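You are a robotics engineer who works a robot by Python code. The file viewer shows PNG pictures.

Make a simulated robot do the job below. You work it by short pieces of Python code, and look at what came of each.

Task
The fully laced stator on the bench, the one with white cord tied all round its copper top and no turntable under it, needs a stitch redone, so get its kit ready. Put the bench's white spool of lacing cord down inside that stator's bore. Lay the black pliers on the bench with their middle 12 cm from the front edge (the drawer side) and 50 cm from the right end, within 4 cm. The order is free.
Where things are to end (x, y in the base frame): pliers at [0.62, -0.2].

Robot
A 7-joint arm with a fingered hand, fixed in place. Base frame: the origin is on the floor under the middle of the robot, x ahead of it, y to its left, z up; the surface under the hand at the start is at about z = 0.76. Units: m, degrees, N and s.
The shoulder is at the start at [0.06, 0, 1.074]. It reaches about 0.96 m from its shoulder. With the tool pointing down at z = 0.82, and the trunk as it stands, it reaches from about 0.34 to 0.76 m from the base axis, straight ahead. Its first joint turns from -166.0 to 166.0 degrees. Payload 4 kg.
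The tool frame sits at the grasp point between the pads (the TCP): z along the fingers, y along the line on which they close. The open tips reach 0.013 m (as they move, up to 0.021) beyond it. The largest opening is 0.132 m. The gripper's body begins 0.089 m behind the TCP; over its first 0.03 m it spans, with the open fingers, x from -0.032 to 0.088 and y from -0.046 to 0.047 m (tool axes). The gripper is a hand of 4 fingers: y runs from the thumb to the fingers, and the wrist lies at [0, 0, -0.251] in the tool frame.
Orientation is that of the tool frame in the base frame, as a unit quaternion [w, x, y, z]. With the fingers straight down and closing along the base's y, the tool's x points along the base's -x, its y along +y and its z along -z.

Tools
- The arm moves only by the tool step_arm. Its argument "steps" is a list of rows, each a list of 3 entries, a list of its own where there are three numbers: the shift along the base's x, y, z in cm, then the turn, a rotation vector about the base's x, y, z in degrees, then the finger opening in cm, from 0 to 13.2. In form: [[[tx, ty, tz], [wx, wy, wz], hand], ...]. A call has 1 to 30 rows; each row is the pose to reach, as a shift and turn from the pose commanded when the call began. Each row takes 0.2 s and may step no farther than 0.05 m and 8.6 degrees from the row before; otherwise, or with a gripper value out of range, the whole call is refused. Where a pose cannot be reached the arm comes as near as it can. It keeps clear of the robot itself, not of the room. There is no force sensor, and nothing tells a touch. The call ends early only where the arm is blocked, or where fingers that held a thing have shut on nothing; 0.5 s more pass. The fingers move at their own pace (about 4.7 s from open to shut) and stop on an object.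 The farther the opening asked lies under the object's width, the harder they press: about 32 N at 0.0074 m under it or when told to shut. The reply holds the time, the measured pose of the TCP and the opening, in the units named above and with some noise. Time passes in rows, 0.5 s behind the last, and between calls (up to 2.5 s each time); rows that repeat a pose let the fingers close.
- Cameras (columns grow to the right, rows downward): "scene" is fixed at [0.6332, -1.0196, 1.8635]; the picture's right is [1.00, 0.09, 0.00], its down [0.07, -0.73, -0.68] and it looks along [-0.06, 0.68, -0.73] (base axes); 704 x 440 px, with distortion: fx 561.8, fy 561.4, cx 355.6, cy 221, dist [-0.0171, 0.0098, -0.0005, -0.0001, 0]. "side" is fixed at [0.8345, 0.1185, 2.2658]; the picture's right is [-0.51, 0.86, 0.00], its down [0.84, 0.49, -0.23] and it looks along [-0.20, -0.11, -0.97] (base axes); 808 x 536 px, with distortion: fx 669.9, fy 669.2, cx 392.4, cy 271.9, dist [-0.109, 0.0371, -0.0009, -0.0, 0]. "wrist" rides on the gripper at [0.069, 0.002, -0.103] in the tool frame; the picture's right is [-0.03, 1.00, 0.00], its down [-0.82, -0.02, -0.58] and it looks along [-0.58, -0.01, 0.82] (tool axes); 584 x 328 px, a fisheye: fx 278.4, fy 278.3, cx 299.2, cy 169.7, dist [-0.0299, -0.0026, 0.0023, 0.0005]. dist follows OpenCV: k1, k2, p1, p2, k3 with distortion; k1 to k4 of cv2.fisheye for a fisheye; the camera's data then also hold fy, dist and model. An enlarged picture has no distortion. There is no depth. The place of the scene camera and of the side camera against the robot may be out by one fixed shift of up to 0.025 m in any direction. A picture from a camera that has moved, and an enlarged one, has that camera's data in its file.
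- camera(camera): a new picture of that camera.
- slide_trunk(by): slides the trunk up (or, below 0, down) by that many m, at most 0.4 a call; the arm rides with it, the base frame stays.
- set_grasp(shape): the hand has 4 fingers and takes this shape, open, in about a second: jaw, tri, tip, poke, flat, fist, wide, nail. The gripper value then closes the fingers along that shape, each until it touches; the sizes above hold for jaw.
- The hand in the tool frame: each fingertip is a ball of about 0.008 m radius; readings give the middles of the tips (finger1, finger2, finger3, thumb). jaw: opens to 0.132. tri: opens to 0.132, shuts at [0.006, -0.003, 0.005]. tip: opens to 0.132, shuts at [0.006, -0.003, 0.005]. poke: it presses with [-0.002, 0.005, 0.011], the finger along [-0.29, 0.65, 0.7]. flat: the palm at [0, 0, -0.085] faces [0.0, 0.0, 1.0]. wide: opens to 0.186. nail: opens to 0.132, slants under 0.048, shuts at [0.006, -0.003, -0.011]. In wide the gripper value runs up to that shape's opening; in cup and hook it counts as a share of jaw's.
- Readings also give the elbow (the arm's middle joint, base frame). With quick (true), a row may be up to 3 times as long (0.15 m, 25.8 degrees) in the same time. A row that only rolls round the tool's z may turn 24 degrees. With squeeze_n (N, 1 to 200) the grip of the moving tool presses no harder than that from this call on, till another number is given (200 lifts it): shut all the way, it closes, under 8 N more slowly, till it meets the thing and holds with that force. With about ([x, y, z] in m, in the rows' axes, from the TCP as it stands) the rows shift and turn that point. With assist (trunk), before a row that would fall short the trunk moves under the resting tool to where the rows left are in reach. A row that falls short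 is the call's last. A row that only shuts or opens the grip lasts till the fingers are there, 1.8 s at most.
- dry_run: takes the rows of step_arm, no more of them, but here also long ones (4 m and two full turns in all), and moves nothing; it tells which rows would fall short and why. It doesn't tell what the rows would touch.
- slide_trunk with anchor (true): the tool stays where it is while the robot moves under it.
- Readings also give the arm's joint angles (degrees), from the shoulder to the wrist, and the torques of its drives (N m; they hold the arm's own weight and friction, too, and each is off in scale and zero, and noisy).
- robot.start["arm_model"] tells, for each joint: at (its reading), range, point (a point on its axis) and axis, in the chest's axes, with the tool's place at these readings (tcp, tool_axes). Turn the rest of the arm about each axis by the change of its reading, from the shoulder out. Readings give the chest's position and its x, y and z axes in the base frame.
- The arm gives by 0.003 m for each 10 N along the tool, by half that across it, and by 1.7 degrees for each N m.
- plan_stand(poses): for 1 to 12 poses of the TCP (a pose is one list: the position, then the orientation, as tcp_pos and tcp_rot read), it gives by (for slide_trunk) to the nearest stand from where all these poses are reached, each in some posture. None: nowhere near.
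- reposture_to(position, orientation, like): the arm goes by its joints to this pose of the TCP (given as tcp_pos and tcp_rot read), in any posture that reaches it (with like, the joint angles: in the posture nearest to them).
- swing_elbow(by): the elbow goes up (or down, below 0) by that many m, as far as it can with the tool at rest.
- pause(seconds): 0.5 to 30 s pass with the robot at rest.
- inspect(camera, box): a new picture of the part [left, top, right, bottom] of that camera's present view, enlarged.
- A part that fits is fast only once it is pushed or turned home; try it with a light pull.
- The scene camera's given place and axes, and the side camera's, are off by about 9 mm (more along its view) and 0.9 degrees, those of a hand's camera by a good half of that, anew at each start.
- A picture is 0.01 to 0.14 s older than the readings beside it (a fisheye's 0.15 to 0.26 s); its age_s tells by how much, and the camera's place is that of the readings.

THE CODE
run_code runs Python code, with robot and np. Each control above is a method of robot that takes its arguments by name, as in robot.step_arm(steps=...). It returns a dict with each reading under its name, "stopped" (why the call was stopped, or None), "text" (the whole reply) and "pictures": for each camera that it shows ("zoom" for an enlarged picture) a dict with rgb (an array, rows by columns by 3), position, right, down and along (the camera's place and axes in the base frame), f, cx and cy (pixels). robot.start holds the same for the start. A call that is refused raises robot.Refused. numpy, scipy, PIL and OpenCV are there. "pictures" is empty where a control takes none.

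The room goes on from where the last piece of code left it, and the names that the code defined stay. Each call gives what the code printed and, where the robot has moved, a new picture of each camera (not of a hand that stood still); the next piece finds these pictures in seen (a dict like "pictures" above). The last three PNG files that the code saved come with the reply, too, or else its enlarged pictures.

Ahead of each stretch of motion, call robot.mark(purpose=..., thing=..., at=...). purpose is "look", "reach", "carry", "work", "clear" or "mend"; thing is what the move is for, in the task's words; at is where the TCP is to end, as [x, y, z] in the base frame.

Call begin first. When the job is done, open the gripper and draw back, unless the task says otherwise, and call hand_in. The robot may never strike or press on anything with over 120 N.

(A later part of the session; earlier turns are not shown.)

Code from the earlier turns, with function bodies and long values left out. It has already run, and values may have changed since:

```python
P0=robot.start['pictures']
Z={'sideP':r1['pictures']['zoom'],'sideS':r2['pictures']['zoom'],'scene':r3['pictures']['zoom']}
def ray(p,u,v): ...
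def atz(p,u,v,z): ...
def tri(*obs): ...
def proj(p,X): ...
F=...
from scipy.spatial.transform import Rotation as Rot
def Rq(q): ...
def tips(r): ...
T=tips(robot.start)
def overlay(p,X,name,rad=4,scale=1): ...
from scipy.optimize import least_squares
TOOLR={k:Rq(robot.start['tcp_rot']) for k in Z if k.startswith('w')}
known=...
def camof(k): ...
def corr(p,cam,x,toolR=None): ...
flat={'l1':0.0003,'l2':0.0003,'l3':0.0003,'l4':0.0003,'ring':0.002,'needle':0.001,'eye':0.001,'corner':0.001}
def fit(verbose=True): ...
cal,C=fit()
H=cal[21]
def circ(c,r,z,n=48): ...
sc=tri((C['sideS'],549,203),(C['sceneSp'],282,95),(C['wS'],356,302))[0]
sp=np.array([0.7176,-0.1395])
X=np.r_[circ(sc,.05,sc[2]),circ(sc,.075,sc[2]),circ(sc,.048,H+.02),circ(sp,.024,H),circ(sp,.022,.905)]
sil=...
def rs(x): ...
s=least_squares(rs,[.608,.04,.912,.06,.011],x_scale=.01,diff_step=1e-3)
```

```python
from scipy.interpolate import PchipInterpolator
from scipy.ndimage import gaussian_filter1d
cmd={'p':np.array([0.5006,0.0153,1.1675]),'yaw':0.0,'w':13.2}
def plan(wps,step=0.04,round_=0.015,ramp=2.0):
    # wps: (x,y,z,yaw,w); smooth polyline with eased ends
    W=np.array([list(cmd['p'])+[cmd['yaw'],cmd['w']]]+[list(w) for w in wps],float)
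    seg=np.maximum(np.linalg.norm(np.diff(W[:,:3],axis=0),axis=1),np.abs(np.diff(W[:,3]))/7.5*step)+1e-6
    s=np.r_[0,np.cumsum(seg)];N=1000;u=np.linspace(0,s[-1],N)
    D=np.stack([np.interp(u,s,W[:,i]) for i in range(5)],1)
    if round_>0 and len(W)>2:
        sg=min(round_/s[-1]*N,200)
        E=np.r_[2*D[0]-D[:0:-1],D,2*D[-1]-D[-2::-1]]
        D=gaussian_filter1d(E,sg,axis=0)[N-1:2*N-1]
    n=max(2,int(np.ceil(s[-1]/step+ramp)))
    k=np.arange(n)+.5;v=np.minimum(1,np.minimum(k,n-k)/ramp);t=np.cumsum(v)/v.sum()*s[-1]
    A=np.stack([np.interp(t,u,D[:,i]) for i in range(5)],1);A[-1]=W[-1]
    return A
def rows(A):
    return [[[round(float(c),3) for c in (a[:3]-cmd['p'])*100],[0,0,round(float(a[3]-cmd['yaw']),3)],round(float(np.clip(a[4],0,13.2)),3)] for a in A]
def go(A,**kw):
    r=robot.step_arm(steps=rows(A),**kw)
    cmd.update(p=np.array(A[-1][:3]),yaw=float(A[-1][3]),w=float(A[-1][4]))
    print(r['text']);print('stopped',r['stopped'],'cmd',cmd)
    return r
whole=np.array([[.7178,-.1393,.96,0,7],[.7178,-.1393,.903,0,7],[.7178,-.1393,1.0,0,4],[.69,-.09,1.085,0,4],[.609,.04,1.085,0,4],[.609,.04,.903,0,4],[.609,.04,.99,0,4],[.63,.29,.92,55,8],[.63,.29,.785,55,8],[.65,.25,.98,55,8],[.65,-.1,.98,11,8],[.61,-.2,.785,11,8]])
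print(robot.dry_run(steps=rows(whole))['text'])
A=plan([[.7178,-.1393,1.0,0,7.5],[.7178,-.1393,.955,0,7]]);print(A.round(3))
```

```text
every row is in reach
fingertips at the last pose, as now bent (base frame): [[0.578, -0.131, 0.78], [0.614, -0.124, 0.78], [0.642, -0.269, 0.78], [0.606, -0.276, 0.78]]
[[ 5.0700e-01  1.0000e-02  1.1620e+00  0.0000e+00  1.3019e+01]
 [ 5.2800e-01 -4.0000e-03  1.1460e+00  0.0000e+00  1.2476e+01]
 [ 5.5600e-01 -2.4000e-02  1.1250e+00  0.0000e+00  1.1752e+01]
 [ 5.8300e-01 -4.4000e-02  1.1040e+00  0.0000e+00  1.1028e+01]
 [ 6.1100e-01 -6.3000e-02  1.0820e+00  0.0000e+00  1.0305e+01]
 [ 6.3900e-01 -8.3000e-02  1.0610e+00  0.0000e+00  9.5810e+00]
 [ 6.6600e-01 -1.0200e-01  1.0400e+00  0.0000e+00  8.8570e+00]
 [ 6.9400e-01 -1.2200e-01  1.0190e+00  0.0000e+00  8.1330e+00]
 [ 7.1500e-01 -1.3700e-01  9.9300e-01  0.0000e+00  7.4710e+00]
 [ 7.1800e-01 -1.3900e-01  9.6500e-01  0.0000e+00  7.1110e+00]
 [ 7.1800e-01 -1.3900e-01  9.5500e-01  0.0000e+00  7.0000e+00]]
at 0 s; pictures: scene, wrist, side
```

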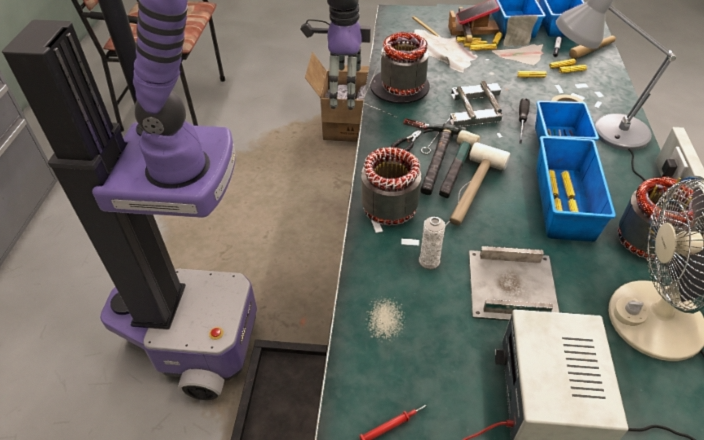

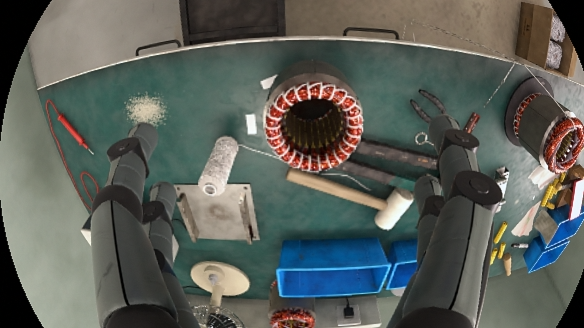

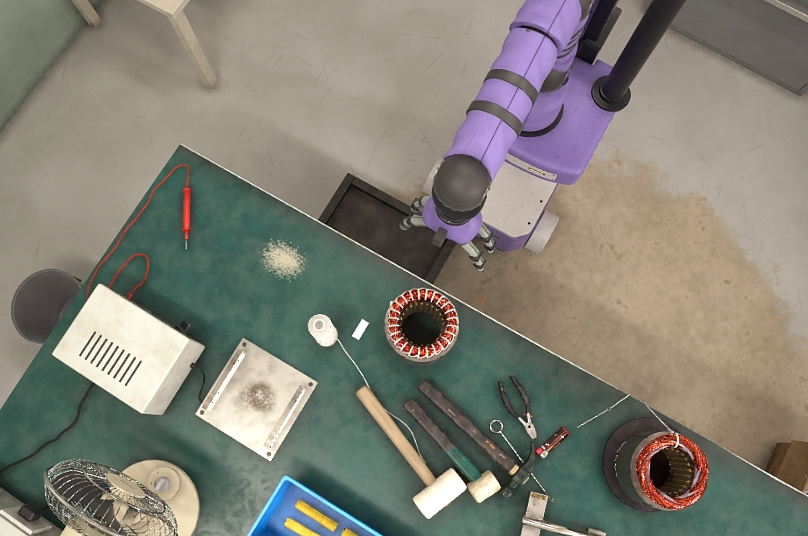

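```python
np.set_printoptions(suppress=True,precision=4)
robot.mark(purpose='reach',thing='white spool of lacing cord',at=[.7178,-.1393,.903])
A=plan([[.7178,-.1393,.99,0,6.5],[.7178,-.1393,.945,0,6.2]])
ra=go(A)
Ta=tips(ra);print(Ta)
Z['wA']=robot.inspect(camera='wrist',box=[190,60,410,280])['pictures']['zoom'];TOOLR['wA']=Rq(ra['tcp_rot'])
Z['wA0']=robot.camera(camera='wrist')['pictures']['wrist'];TOOLR['wA0']=Rq(ra['tcp_rot'])
Z['sceneA']=robot.inspect(camera='scene',box=[380,150,490,275])['pictures']['zoom']
C={k:corr(Z[k],camof(k),cal,TOOLR.get(k)) for k in Z}
X=np.r_[Ta,circ(sp,.023,.905,24),[[sp[0],sp[1],.9144]]]
overlay(C['wA'],X,'a.png',3,2);overlay(C['sceneA'],X,'b.png',3,2)
```

```text
time_s: 2.9
tcp_pos: [0.7183, -0.1397, 0.945]
tcp_rot: [0.001, 0.0, 1.0, 0.0]
width: 0.0534
shape: jaw
fingertips: [[0.0187, 0.032, 0.0042], [-0.018, 0.0317, 0.004], [-0.0178, -0.0321, 0.0045], [0.0181, -0.0348, 0.0053]]
joint angles: [12.0, 61.0, 0.0, 39.7, -0.1, 79.3, -102.0]
joint torques: [-0.78, -24.36, 0.62, -7.75, -0.03, 0.16, 0.01]
elbow: [0.3944, -0.0694, 1.2229]
joints allow a turn about the tool's z of: [290.0, -80.0]
trunk travel left (down, up): [-0.519, 0.071]
chest position: [0.0007, 0.0007, 1.0741]
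chest axes: [[1.0, 0.0, -0.0002], [0.0, 1.0, 0.0], [0.0002, 0.0, 1.0]]
stopped None cmd {'p': array([ 0.7178, -0.1393,  0.945 ]), 'yaw': 0.0, 'w': 6.2}
[[ 0.6996 -0.1077  0.9408]
 [ 0.7363 -0.108   0.941 ]
 [ 0.7361 -0.1718  0.9405]
 [ 0.7002 -0.1745  0.9397]]
at 3 s; pictures: scene, wrist, side, a.png, b.png
```

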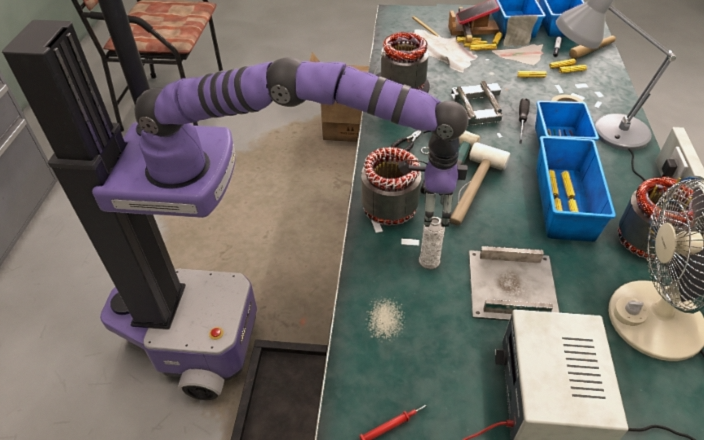

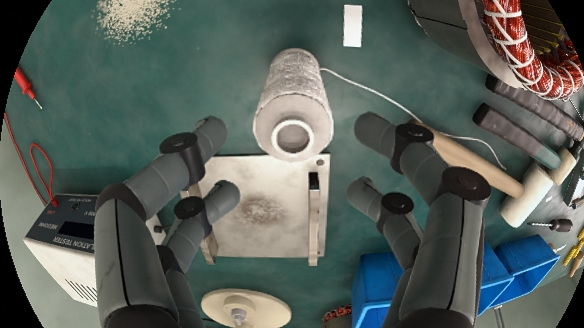

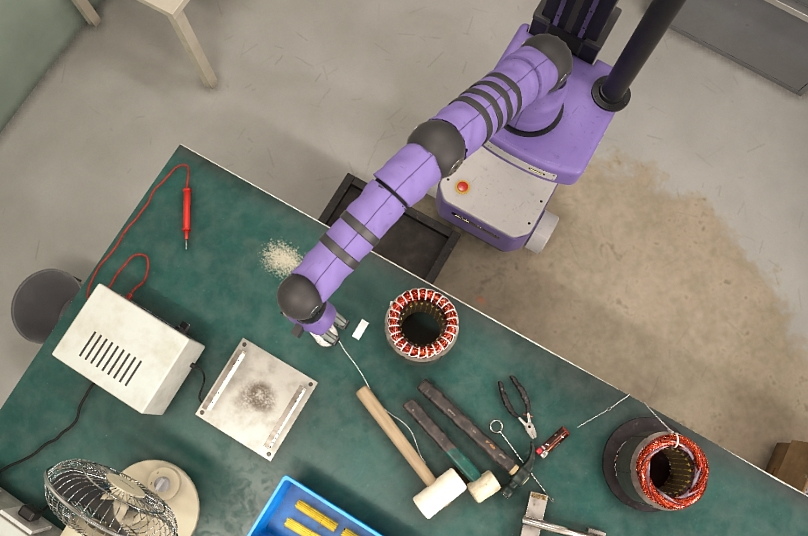

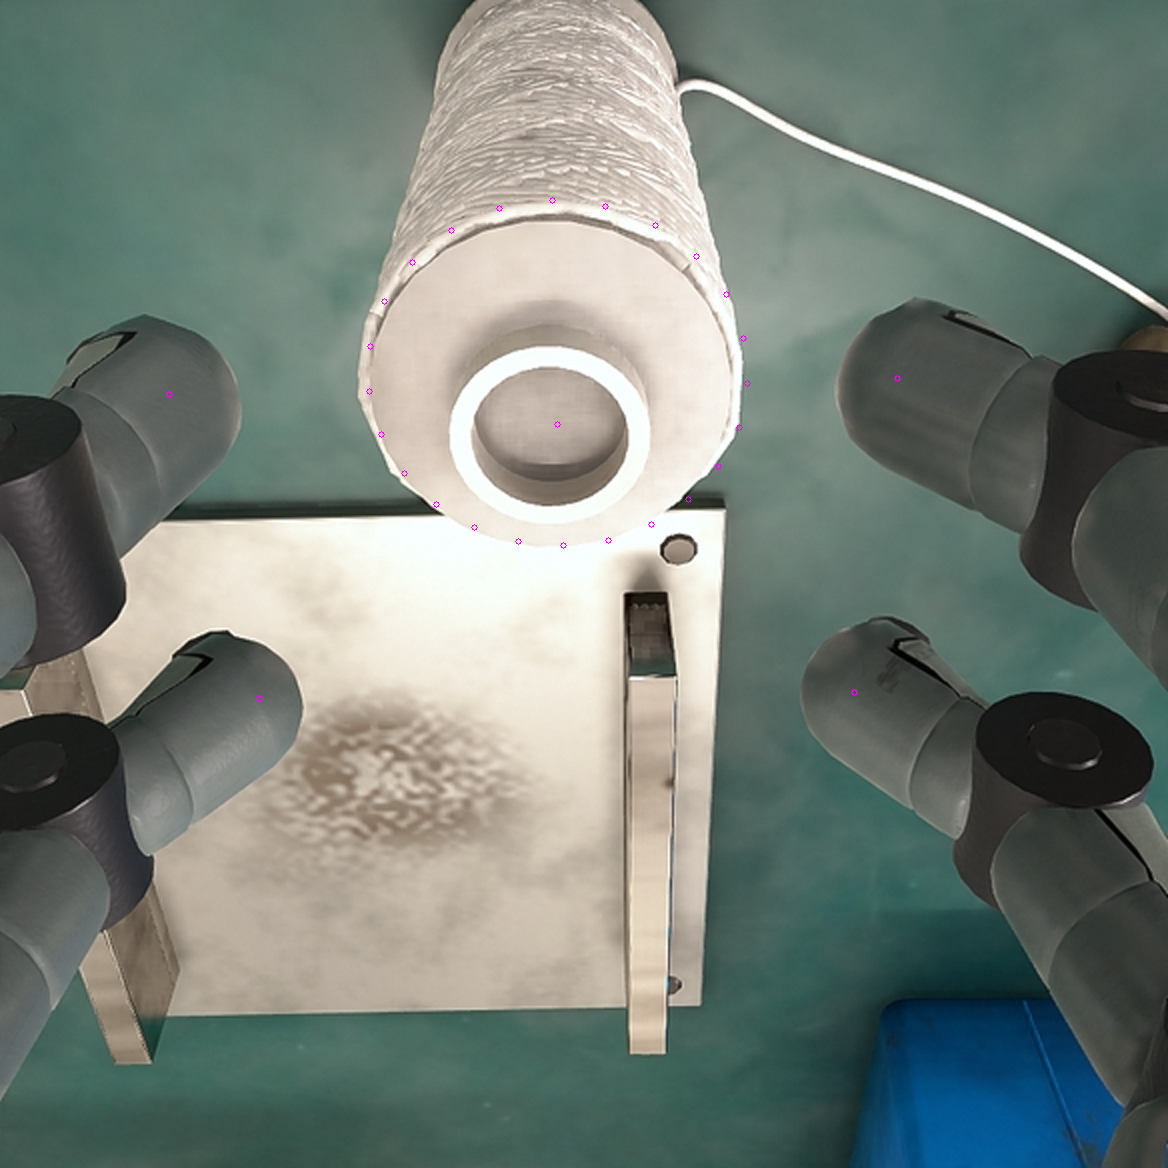

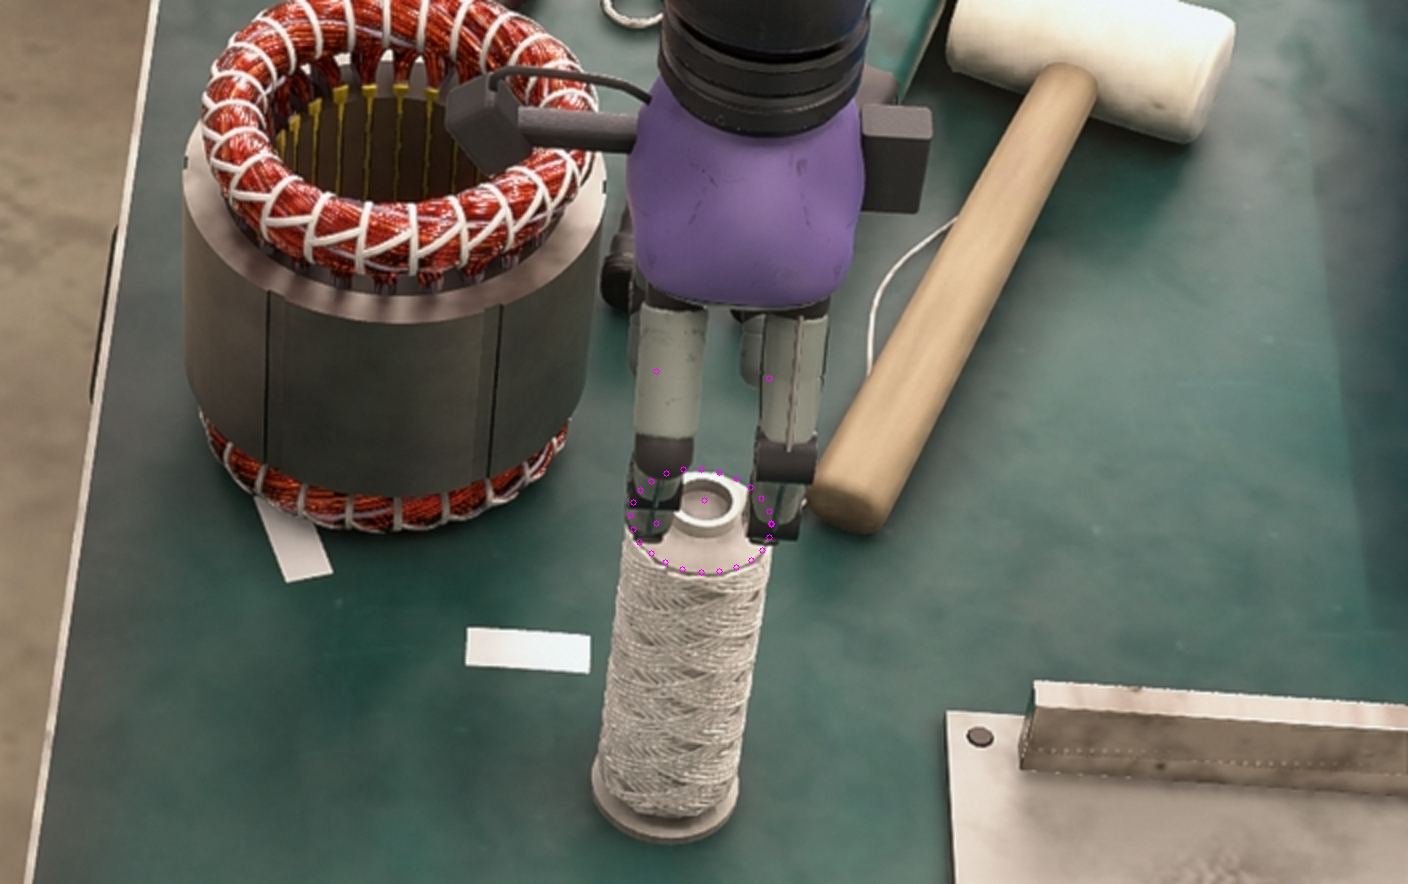

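```python
rr=robot.camera(camera='wrist');print(rr['text']);print(rr.keys())
def totool(r,X): return Rq(r['tcp_rot']).inv().apply(np.array(X)-np.array(r['tcp_pos']))
def atx(p,r,u,v,x):
    o,d=ray(p,u,v);o=totool(r,o);d=Rq(r['tcp_rot']).inv().apply(d);return o+d*(x-o[0])/d[0]
for n,(u,v,x) in dict(f1tip=(371,128,.018),f1d=(415,131,.027),f1m=(467,183,.028),f2tip=(361,191,-.018),f2d=(398,201,-.009),thtip=(211,131,.018),thd=(178,142,.027),thm=(118,203,.018),f3tip=(226,194,-.018),f3d=(188,205,-.009)).items():
    print(n,atx(C['wA0'],ra,u,v,x))
print('start')
for n,(u,v,x) in dict(f1tip=(444.5,128,.018),f1d=(463,138,.027),f1m=(478,185,.028),thd=(122,146,.027),f3d=(150,208,-.009)).items():
    print(n,atx(C['w0'],robot.start,u,v,x))
overlay(C['wA0'],Ta,'a.png',3,3)
```

```text
taken
dict_keys(['stopped', 'text', 'taken', 'pictures'])
f1tip [0.018  0.0349 0.0047]
f1d [ 0.027   0.0469 -0.0153]
f1m [ 0.028   0.0515 -0.0492]
f2tip [-0.018   0.0341  0.005 ]
f2d [-0.009   0.0471 -0.0139]
thtip [ 0.018  -0.0368  0.0054]
thd [ 0.027  -0.0411 -0.0203]
thm [ 0.018  -0.0593 -0.0445]
f3tip [-0.018  -0.0356  0.0043]
f3d [-0.009  -0.0487 -0.0145]
start
f1tip [0.018  0.0752 0.0063]
f1d [ 0.027   0.0684 -0.0204]
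f1m [ 0.028   0.0565 -0.0512]
thd [ 0.027  -0.0684 -0.0207]
f3d [-0.009  -0.0686 -0.0182]
at 3 s; pictures: a.png
```

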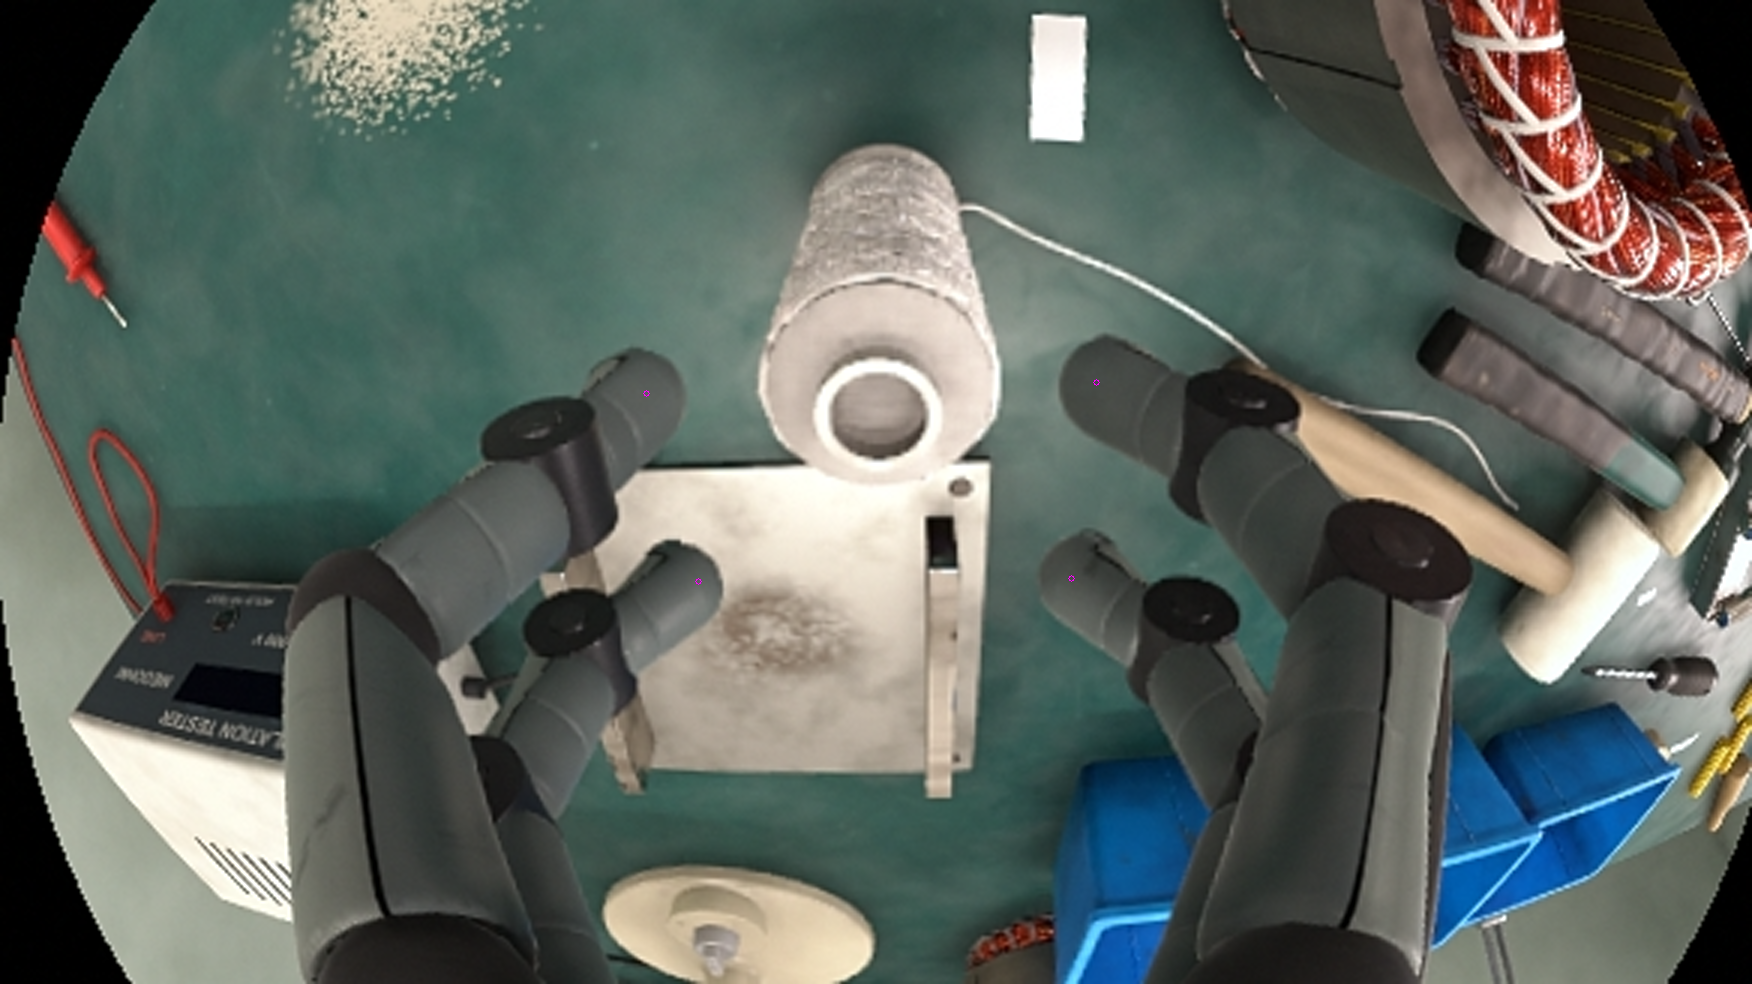

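```python
F['sptop'].append(('wA',274.75,217.25));F['hole'].append(('wA',338.75,274.25))
for n,uv in dict(l1=(344,4.7),l2=(361.7,4.7),l3=(360.7,46.3),l4=(343.3,46)).items(): F[n].append(('wA0',)+uv)
F['probe'].append(('wA0',41.3,108))
F['flange']=[('wA',275.5,195),('sceneA',351,260),('sideS',154,212),('wS',108,442)]
cal,C=fit();H=cal[21]
s=least_squares(rs,[.608,.04,.912,.06,.011],x_scale=.01,diff_step=1e-3);print(s.x)
```

```text
cost 15.086390461156277 183
scene [ 0.0018 -0.0046  0.0057] [-0.06  0.34  0.18] side [-0.0047  0.0003 -0.0047] [-0.55 -0.05 -0.22] wrist [ 0.0017  0.0038 -0.0028] [-0.11  0.23 -0.21] shift [-0.01   -0.0147  0.0037] h 0.7606852139010296
l1 [ 0.6484 -0.0903  0.7606] [0.0008 0.0008 0.0015]
l2 [ 0.6483 -0.0722  0.7607] [0.0008 0.0008 0.0015]
l3 [ 0.6933 -0.0724  0.7612] [0.0008 0.0008 0.0015]
l4 [ 0.6931 -0.0907  0.7621] [0.0008 0.0008 0.0015]
sptop [ 0.7201 -0.1407  0.9123] [0.0007 0.0006 0.0012]
ring [0.707  0.2876 0.7633] [0.0014 0.0014 0.0016]
needle [0.6197 0.4453 0.7616] [0.0016 0.0019 0.0016]
hole [ 0.8329 -0.1134  0.768 ] [0.001  0.0008 0.0016]
probe [ 0.7159 -0.5286  0.7729] [0.001  0.0012 0.0017]
corner [ 0.4993 -0.7007  0.7613] [0.0013 0.0023 0.0017]
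eye [0.5493 0.4896 0.7609] [0.0016 0.0021 0.0017]
flange [ 0.7201 -0.1406  0.9019] [0.0007 0.0006 0.0012]
[0.6107 0.0399 0.9088 0.0605 0.0117]
at 3 s; pictures: none, as the robot has not moved
```

```python
robot.mark(purpose='reach',thing='white spool of lacing cord',at=[.7197,-.140,.899])
A=np.array([[.7186,-.1396,.936,0,6.2],[.7196,-.140,.918,0,6.0],[.7197,-.140,.904,0,5.7],[.7197,-.140,.899,0,5.4],[.7197,-.140,.899,0,0]])
rb=go(A,squeeze_n=15)
Tb=tips(rb);print(Tb)
Z['wB']=robot.inspect(camera='wrist',box=[170,50,420,280])['pictures']['zoom'];TOOLR['wB']=Rq(rb['tcp_rot'])
Z['sceneB']=robot.inspect(camera='scene',box=[395,190,475,275])['pictures']['zoom']
```

```text
time_s: 6.4
tcp_pos: [0.7192, -0.1396, 0.8995]
tcp_rot: [0.0, 0.0, 1.0, 0.0]
width: 0.0316
shape: jaw
fingertips: [[0.0187, 0.0216, 0.0039], [-0.0184, 0.0219, 0.0048], [-0.018, -0.0219, 0.0037], [0.0193, -0.022, 0.0045]]
joint angles: [12.0, 63.3, 0.2, 42.8, -0.2, 73.9, -101.9]
joint torques: [-0.29, -26.37, 0.6, -8.42, -0.06, 0.21, -0.05]
elbow: [0.4002, -0.0706, 1.2083]
joints allow a turn about the tool's z of: [290.0, -80.0]
trunk travel left (down, up): [-0.519, 0.071]
chest position: [0.0009, 0.0007, 1.0741]
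chest axes: [[1.0, 0.0, -0.0004], [0.0, 1.0, 0.0], [0.0004, 0.0, 1.0]]
stopped None cmd {'p': array([ 0.7197, -0.14  ,  0.899 ]), 'yaw': 0.0, 'w': 0.0}
[[ 0.7005 -0.118   0.8956]
 [ 0.7376 -0.1177  0.8947]
 [ 0.7372 -0.1615  0.8958]
 [ 0.6999 -0.1616  0.895 ]]
at 6 s; pictures: scene, wrist, side, 025_zoom.png, 026_zoom.png
```

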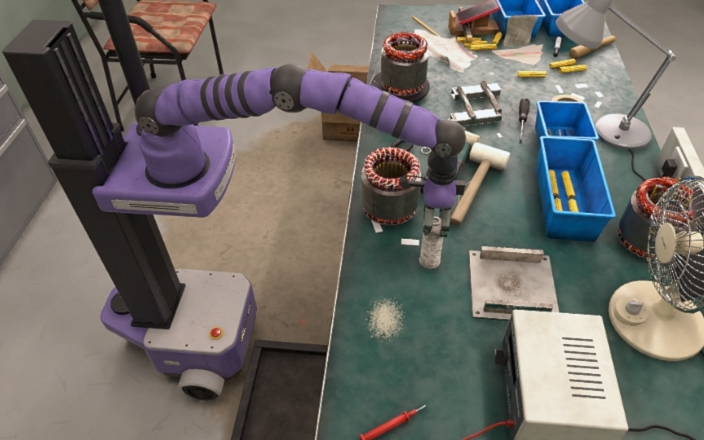

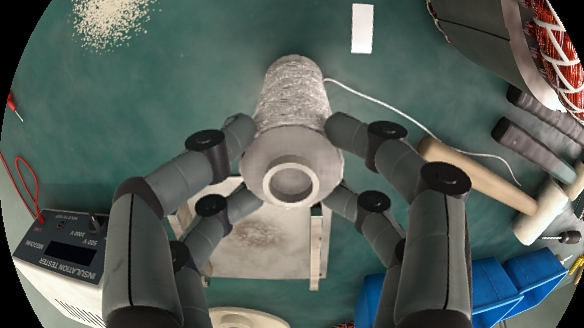

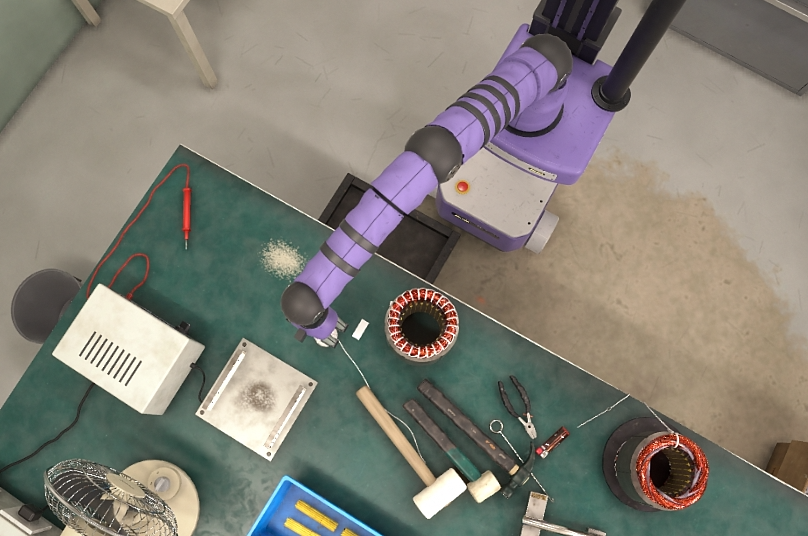

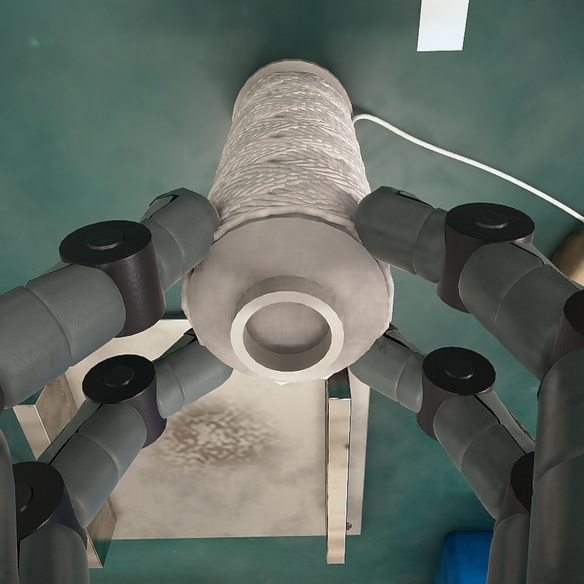

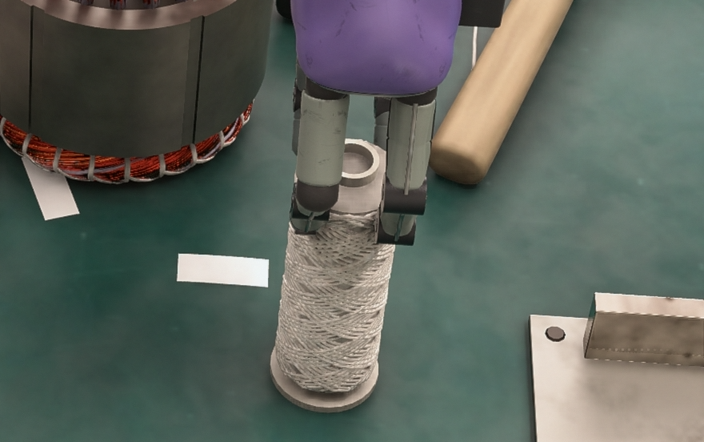

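```python
robot.mark(purpose='carry',thing='white spool of lacing cord',at=[.6105,.040,.905])
A=plan([[.7197,-.14,.95,0,0],[.705,-.115,1.04,0,0]],step=.03)
rc=go(A)
Z['wCc']=robot.inspect(camera='wrist',box=[170,50,420,280])['pictures']['zoom'];TOOLR['wCc']=Rq(rc['tcp_rot'])
Z['sceneCc']=robot.inspect(camera='scene',box=[350,130,510,275])['pictures']['zoom']
```

```text
time_s: 8.5
tcp_pos: [0.7056, -0.1151, 1.0404]
tcp_rot: [0.001, 0.0, 1.0, 0.0]
width: 0.0316
shape: jaw
fingertips: [[0.0187, 0.0216, 0.0039], [-0.0182, 0.0206, 0.0045], [-0.018, -0.0219, 0.0037], [0.0193, -0.022, 0.0045]]
joint angles: [10.5, 54.9, 0.9, 35.5, -0.7, 89.7, -99.9]
joint torques: [-0.26, -24.96, 1.06, -8.62, -0.07, 0.12, -0.08]
elbow: [0.3786, -0.053, 1.2562]
joints allow a turn about the tool's z of: [280.0, -80.0]
trunk travel left (down, up): [-0.519, 0.071]
chest position: [0.0009, 0.0007, 1.0741]
chest axes: [[1.0, 0.0, -0.0004], [0.0, 1.0, 0.0], [0.0004, 0.0, 1.0]]
stopped None cmd {'p': array([ 0.705, -0.115,  1.04 ]), 'yaw': 0.0, 'w': 0.0}
at 9 s; pictures: scene, wrist, side, 029_zoom.png, 030_zoom.png
```

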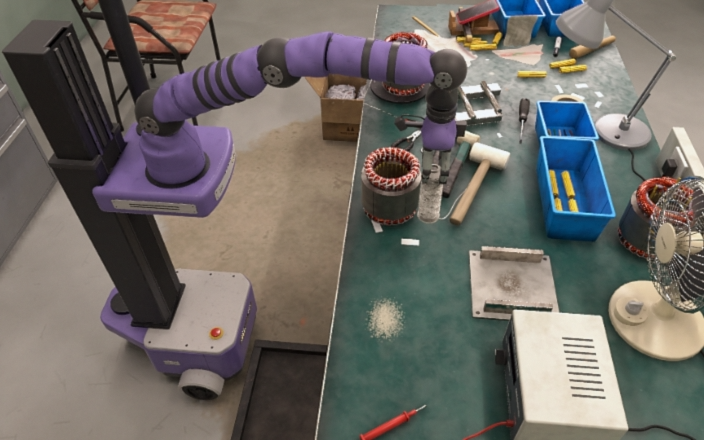

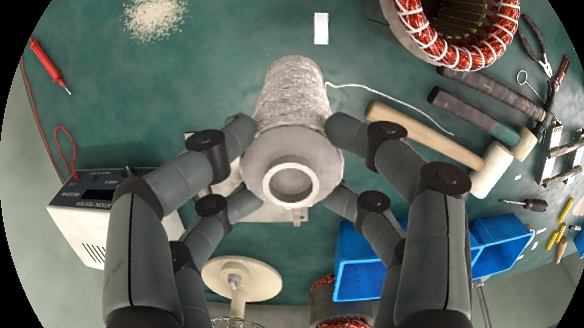

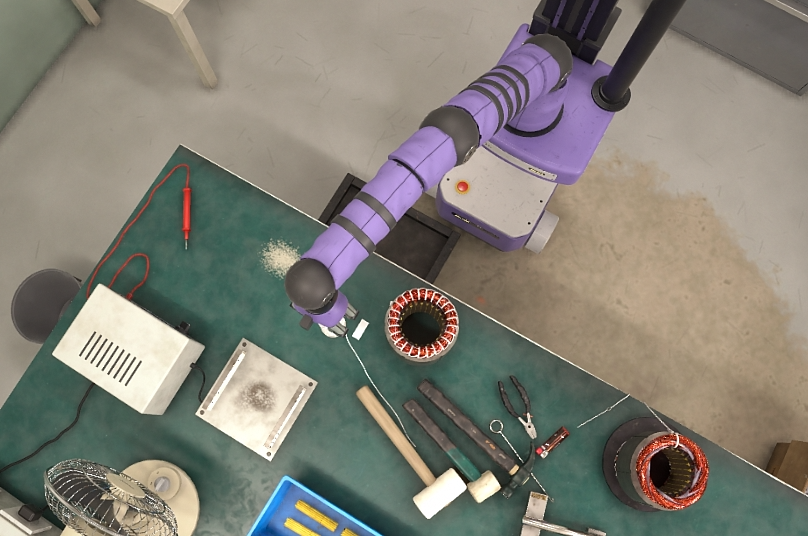

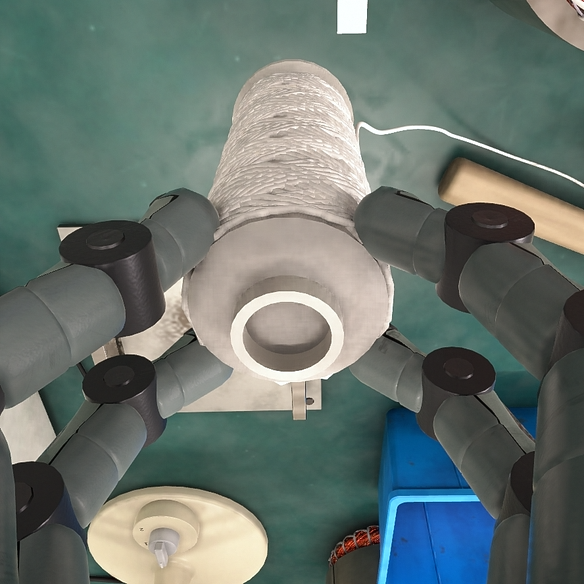

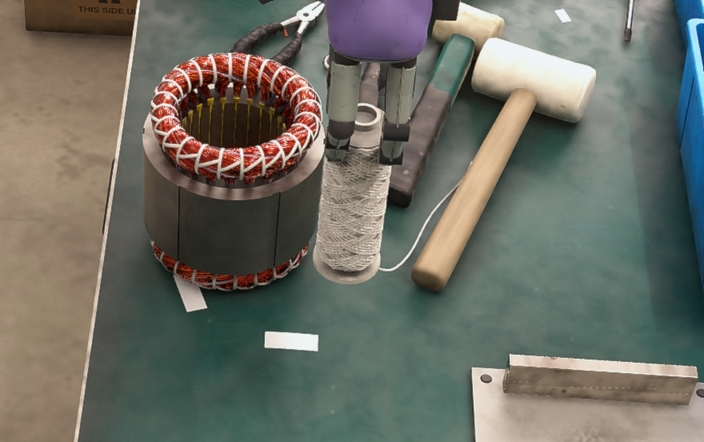

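```python
A=plan([[.688,-.085,1.09,0,0],[.6105,.04,1.095,0,0],[.6105,.04,1.04,0,0],[.6105,.04,.945,0,0]],step=.025,round_=.012)
rd=go(A)
Z['wD']=robot.inspect(camera='wrist',box=[140,20,450,300])['pictures']['zoom'];TOOLR['wD']=Rq(rd['tcp_rot'])
Z['sceneD']=robot.inspect(camera='scene',box=[345,120,475,235])['pictures']['zoom']
C={k:corr(Z[k],camof(k),cal,TOOLR.get(k)) for k in Z}
for n,(u,v,x) in dict(f1d=(490,221,.028),f2d=(461,368,-.009),thd=(104,241,.028),f3d=(118,376,-.009)).items():
    print(n,atx(C['wCc'],rc,u,v,x))
sc=np.array([.6105,.04])
X=np.r_[circ(sc,.0488,.909,36),circ(sc,.0722,.909,36)]
overlay(C['wD'],X,'a.png',3,2);overlay(C['sceneD'],X,'b.png',2,2)
```

```text
time_s: 12.4
tcp_pos: [0.6092, 0.0389, 0.9452]
tcp_rot: [0.0, 0.0, 1.0, 0.0]
width: 0.0319
shape: jaw
fingertips: [[0.0187, 0.0216, 0.0039], [-0.0175, 0.0221, 0.005], [-0.018, -0.0219, 0.0037], [0.0193, -0.022, 0.0045]]
joint angles: [-3.4, 37.3, 1.0, 85.7, -0.7, 57.0, -85.4]
joint torques: [-0.39, -21.24, 1.0, -7.96, -0.11, 0.18, -0.1]
elbow: [0.3149, 0.0191, 1.3442]
joints allow a turn about the tool's z of: [300.0, -120.0]
trunk travel left (down, up): [-0.519, 0.071]
chest position: [0.0008, 0.0008, 1.0745]
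chest axes: [[1.0, 0.0, -0.0003], [0.0, 1.0, -0.0001], [0.0003, 0.0001, 1.0]]
stopped None cmd {'p': array([0.6105, 0.04  , 0.945 ]), 'yaw': 0.0, 'w': 0.0}
f1d [ 0.028   0.0371 -0.0166]
f2d [-0.009   0.0378 -0.0138]
thd [ 0.028  -0.0302 -0.021 ]
f3d [-0.009  -0.0376 -0.0143]
at 12 s; pictures: scene, wrist, side, a.png, b.png
```

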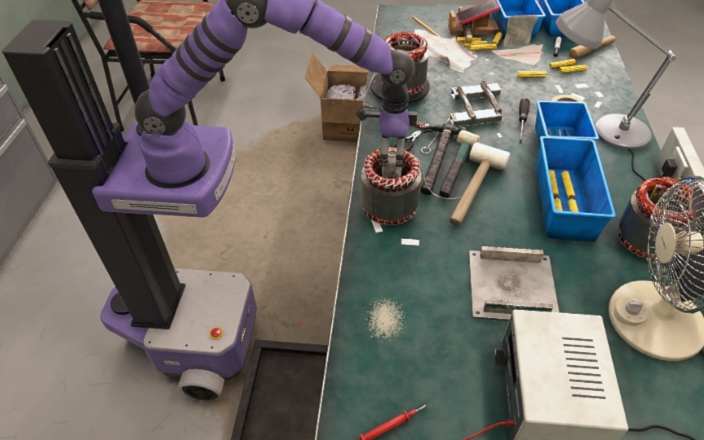

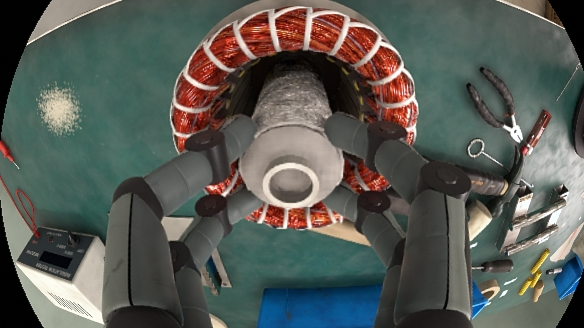

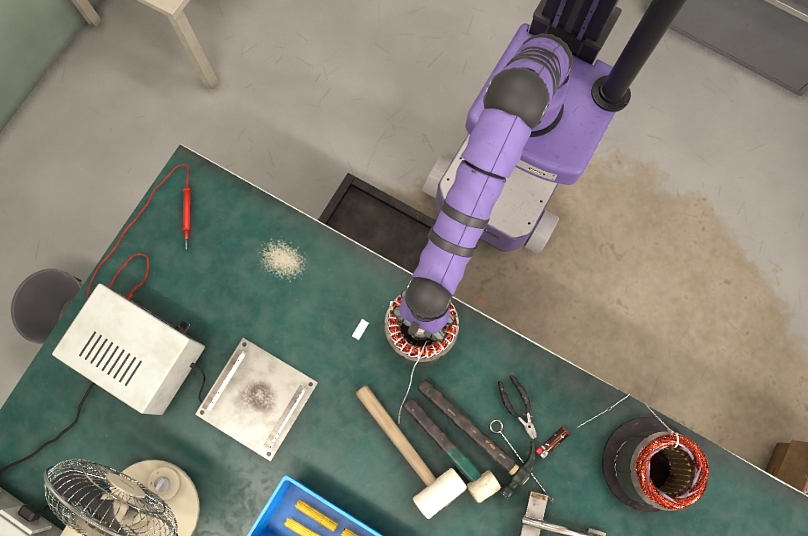

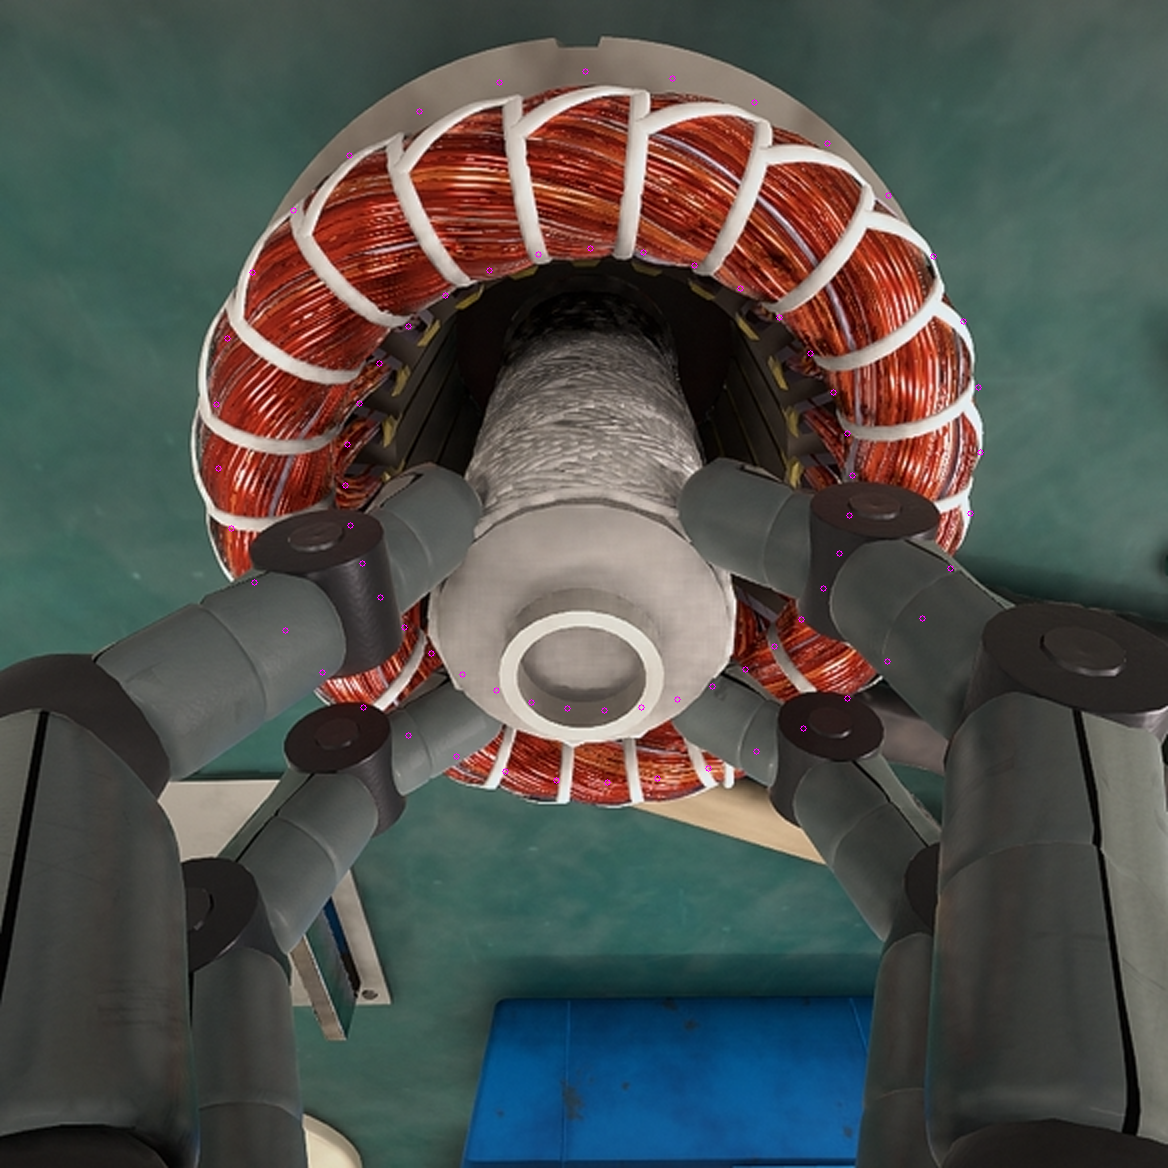

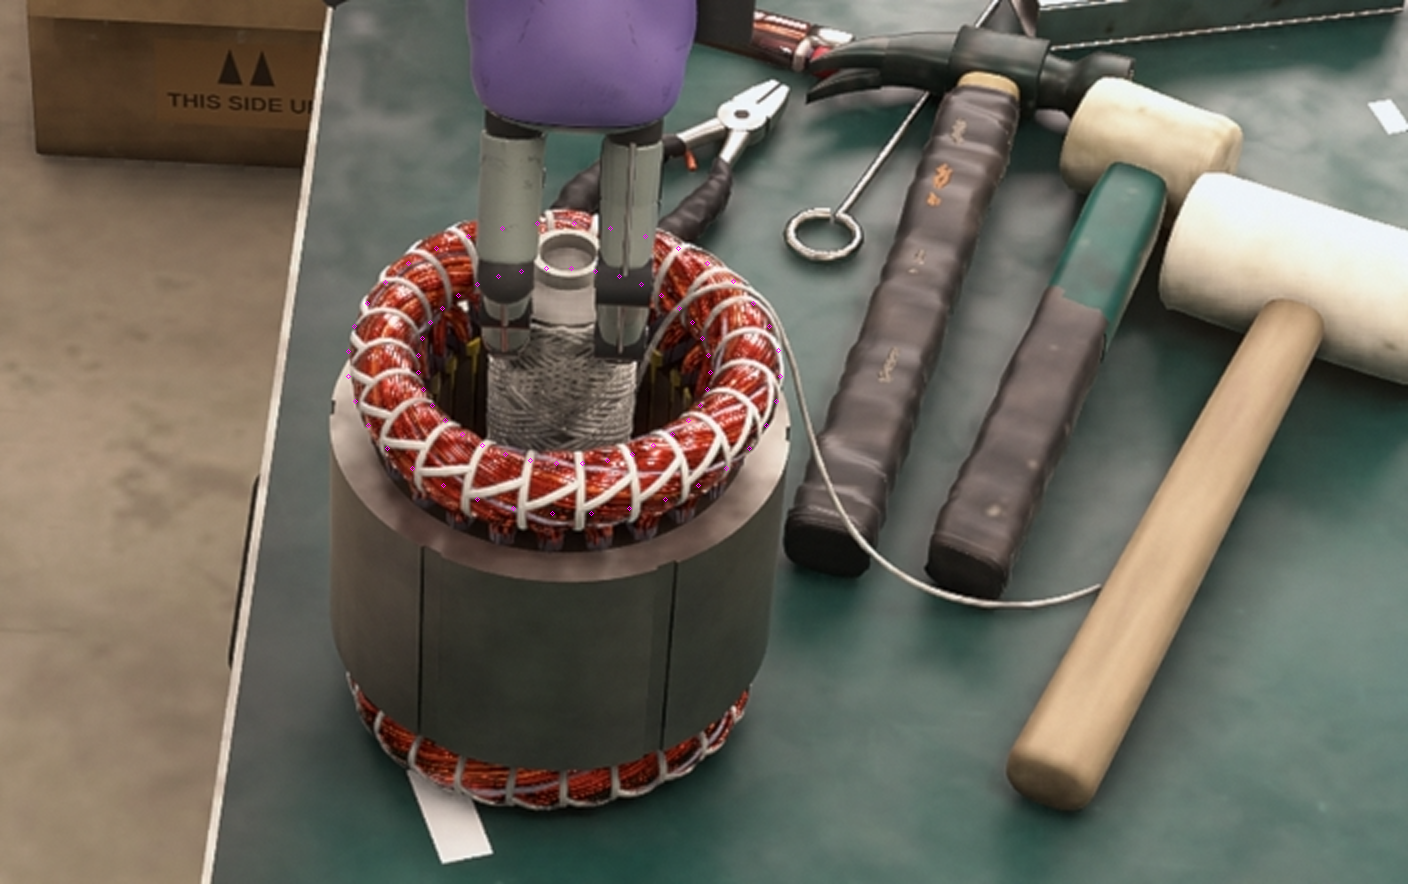

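```python
Z['wD0']=seen['wrist'];TOOLR['wD0']=Rq(rd['tcp_rot'])
Z['wDp']=robot.inspect(camera='wrist',box=[450,55,570,175])['pictures']['zoom'];TOOLR['wDp']=Rq(rd['tcp_rot'])
A=np.array([[.6107,.0398,.938,0,0],[.611,.0395,.928,0,0],[.611,.0393,.919,0,0],[.611,.0393,.913,0,0],[.611,.0393,.909,0,0]])
re_=go(A)
Z['wE']=robot.inspect(camera='wrist',box=[120,20,470,320])['pictures']['zoom'];TOOLR['wE']=Rq(re_['tcp_rot'])
Z['sceneE']=robot.inspect(camera='scene',box=[355,135,435,205])['pictures']['zoom']
```

```text
time_s: 14.4
tcp_pos: [0.611, 0.0388, 0.9103]
tcp_rot: [0.001, 0.0, 1.0, -0.002]
width: 0.0319
shape: jaw
fingertips: [[0.0187, 0.0216, 0.0039], [-0.0175, 0.0221, 0.005], [-0.018, -0.0219, 0.0037], [0.0193, -0.022, 0.0045]]
joint angles: [-3.3, 40.2, 1.1, 87.4, -1.1, 52.4, -85.1]
joint torques: [0.23, -20.25, -0.05, -6.53, -0.43, -0.05, 0.02]
elbow: [0.3254, 0.0192, 1.3341]
joints allow a turn about the tool's z of: [300.0, -120.0]
trunk travel left (down, up): [-0.519, 0.071]
chest position: [0.0006, 0.0009, 1.0745]
chest axes: [[1.0, 0.0, -0.0001], [0.0, 1.0, -0.0002], [0.0001, 0.0002, 1.0]]
stopped None cmd {'p': array([0.611 , 0.0393, 0.909 ]), 'yaw': 0.0, 'w': 0.0}
at 14 s; pictures: scene, wrist, side, 036_zoom.png, 038_zoom.png, 039_zoom.png
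```

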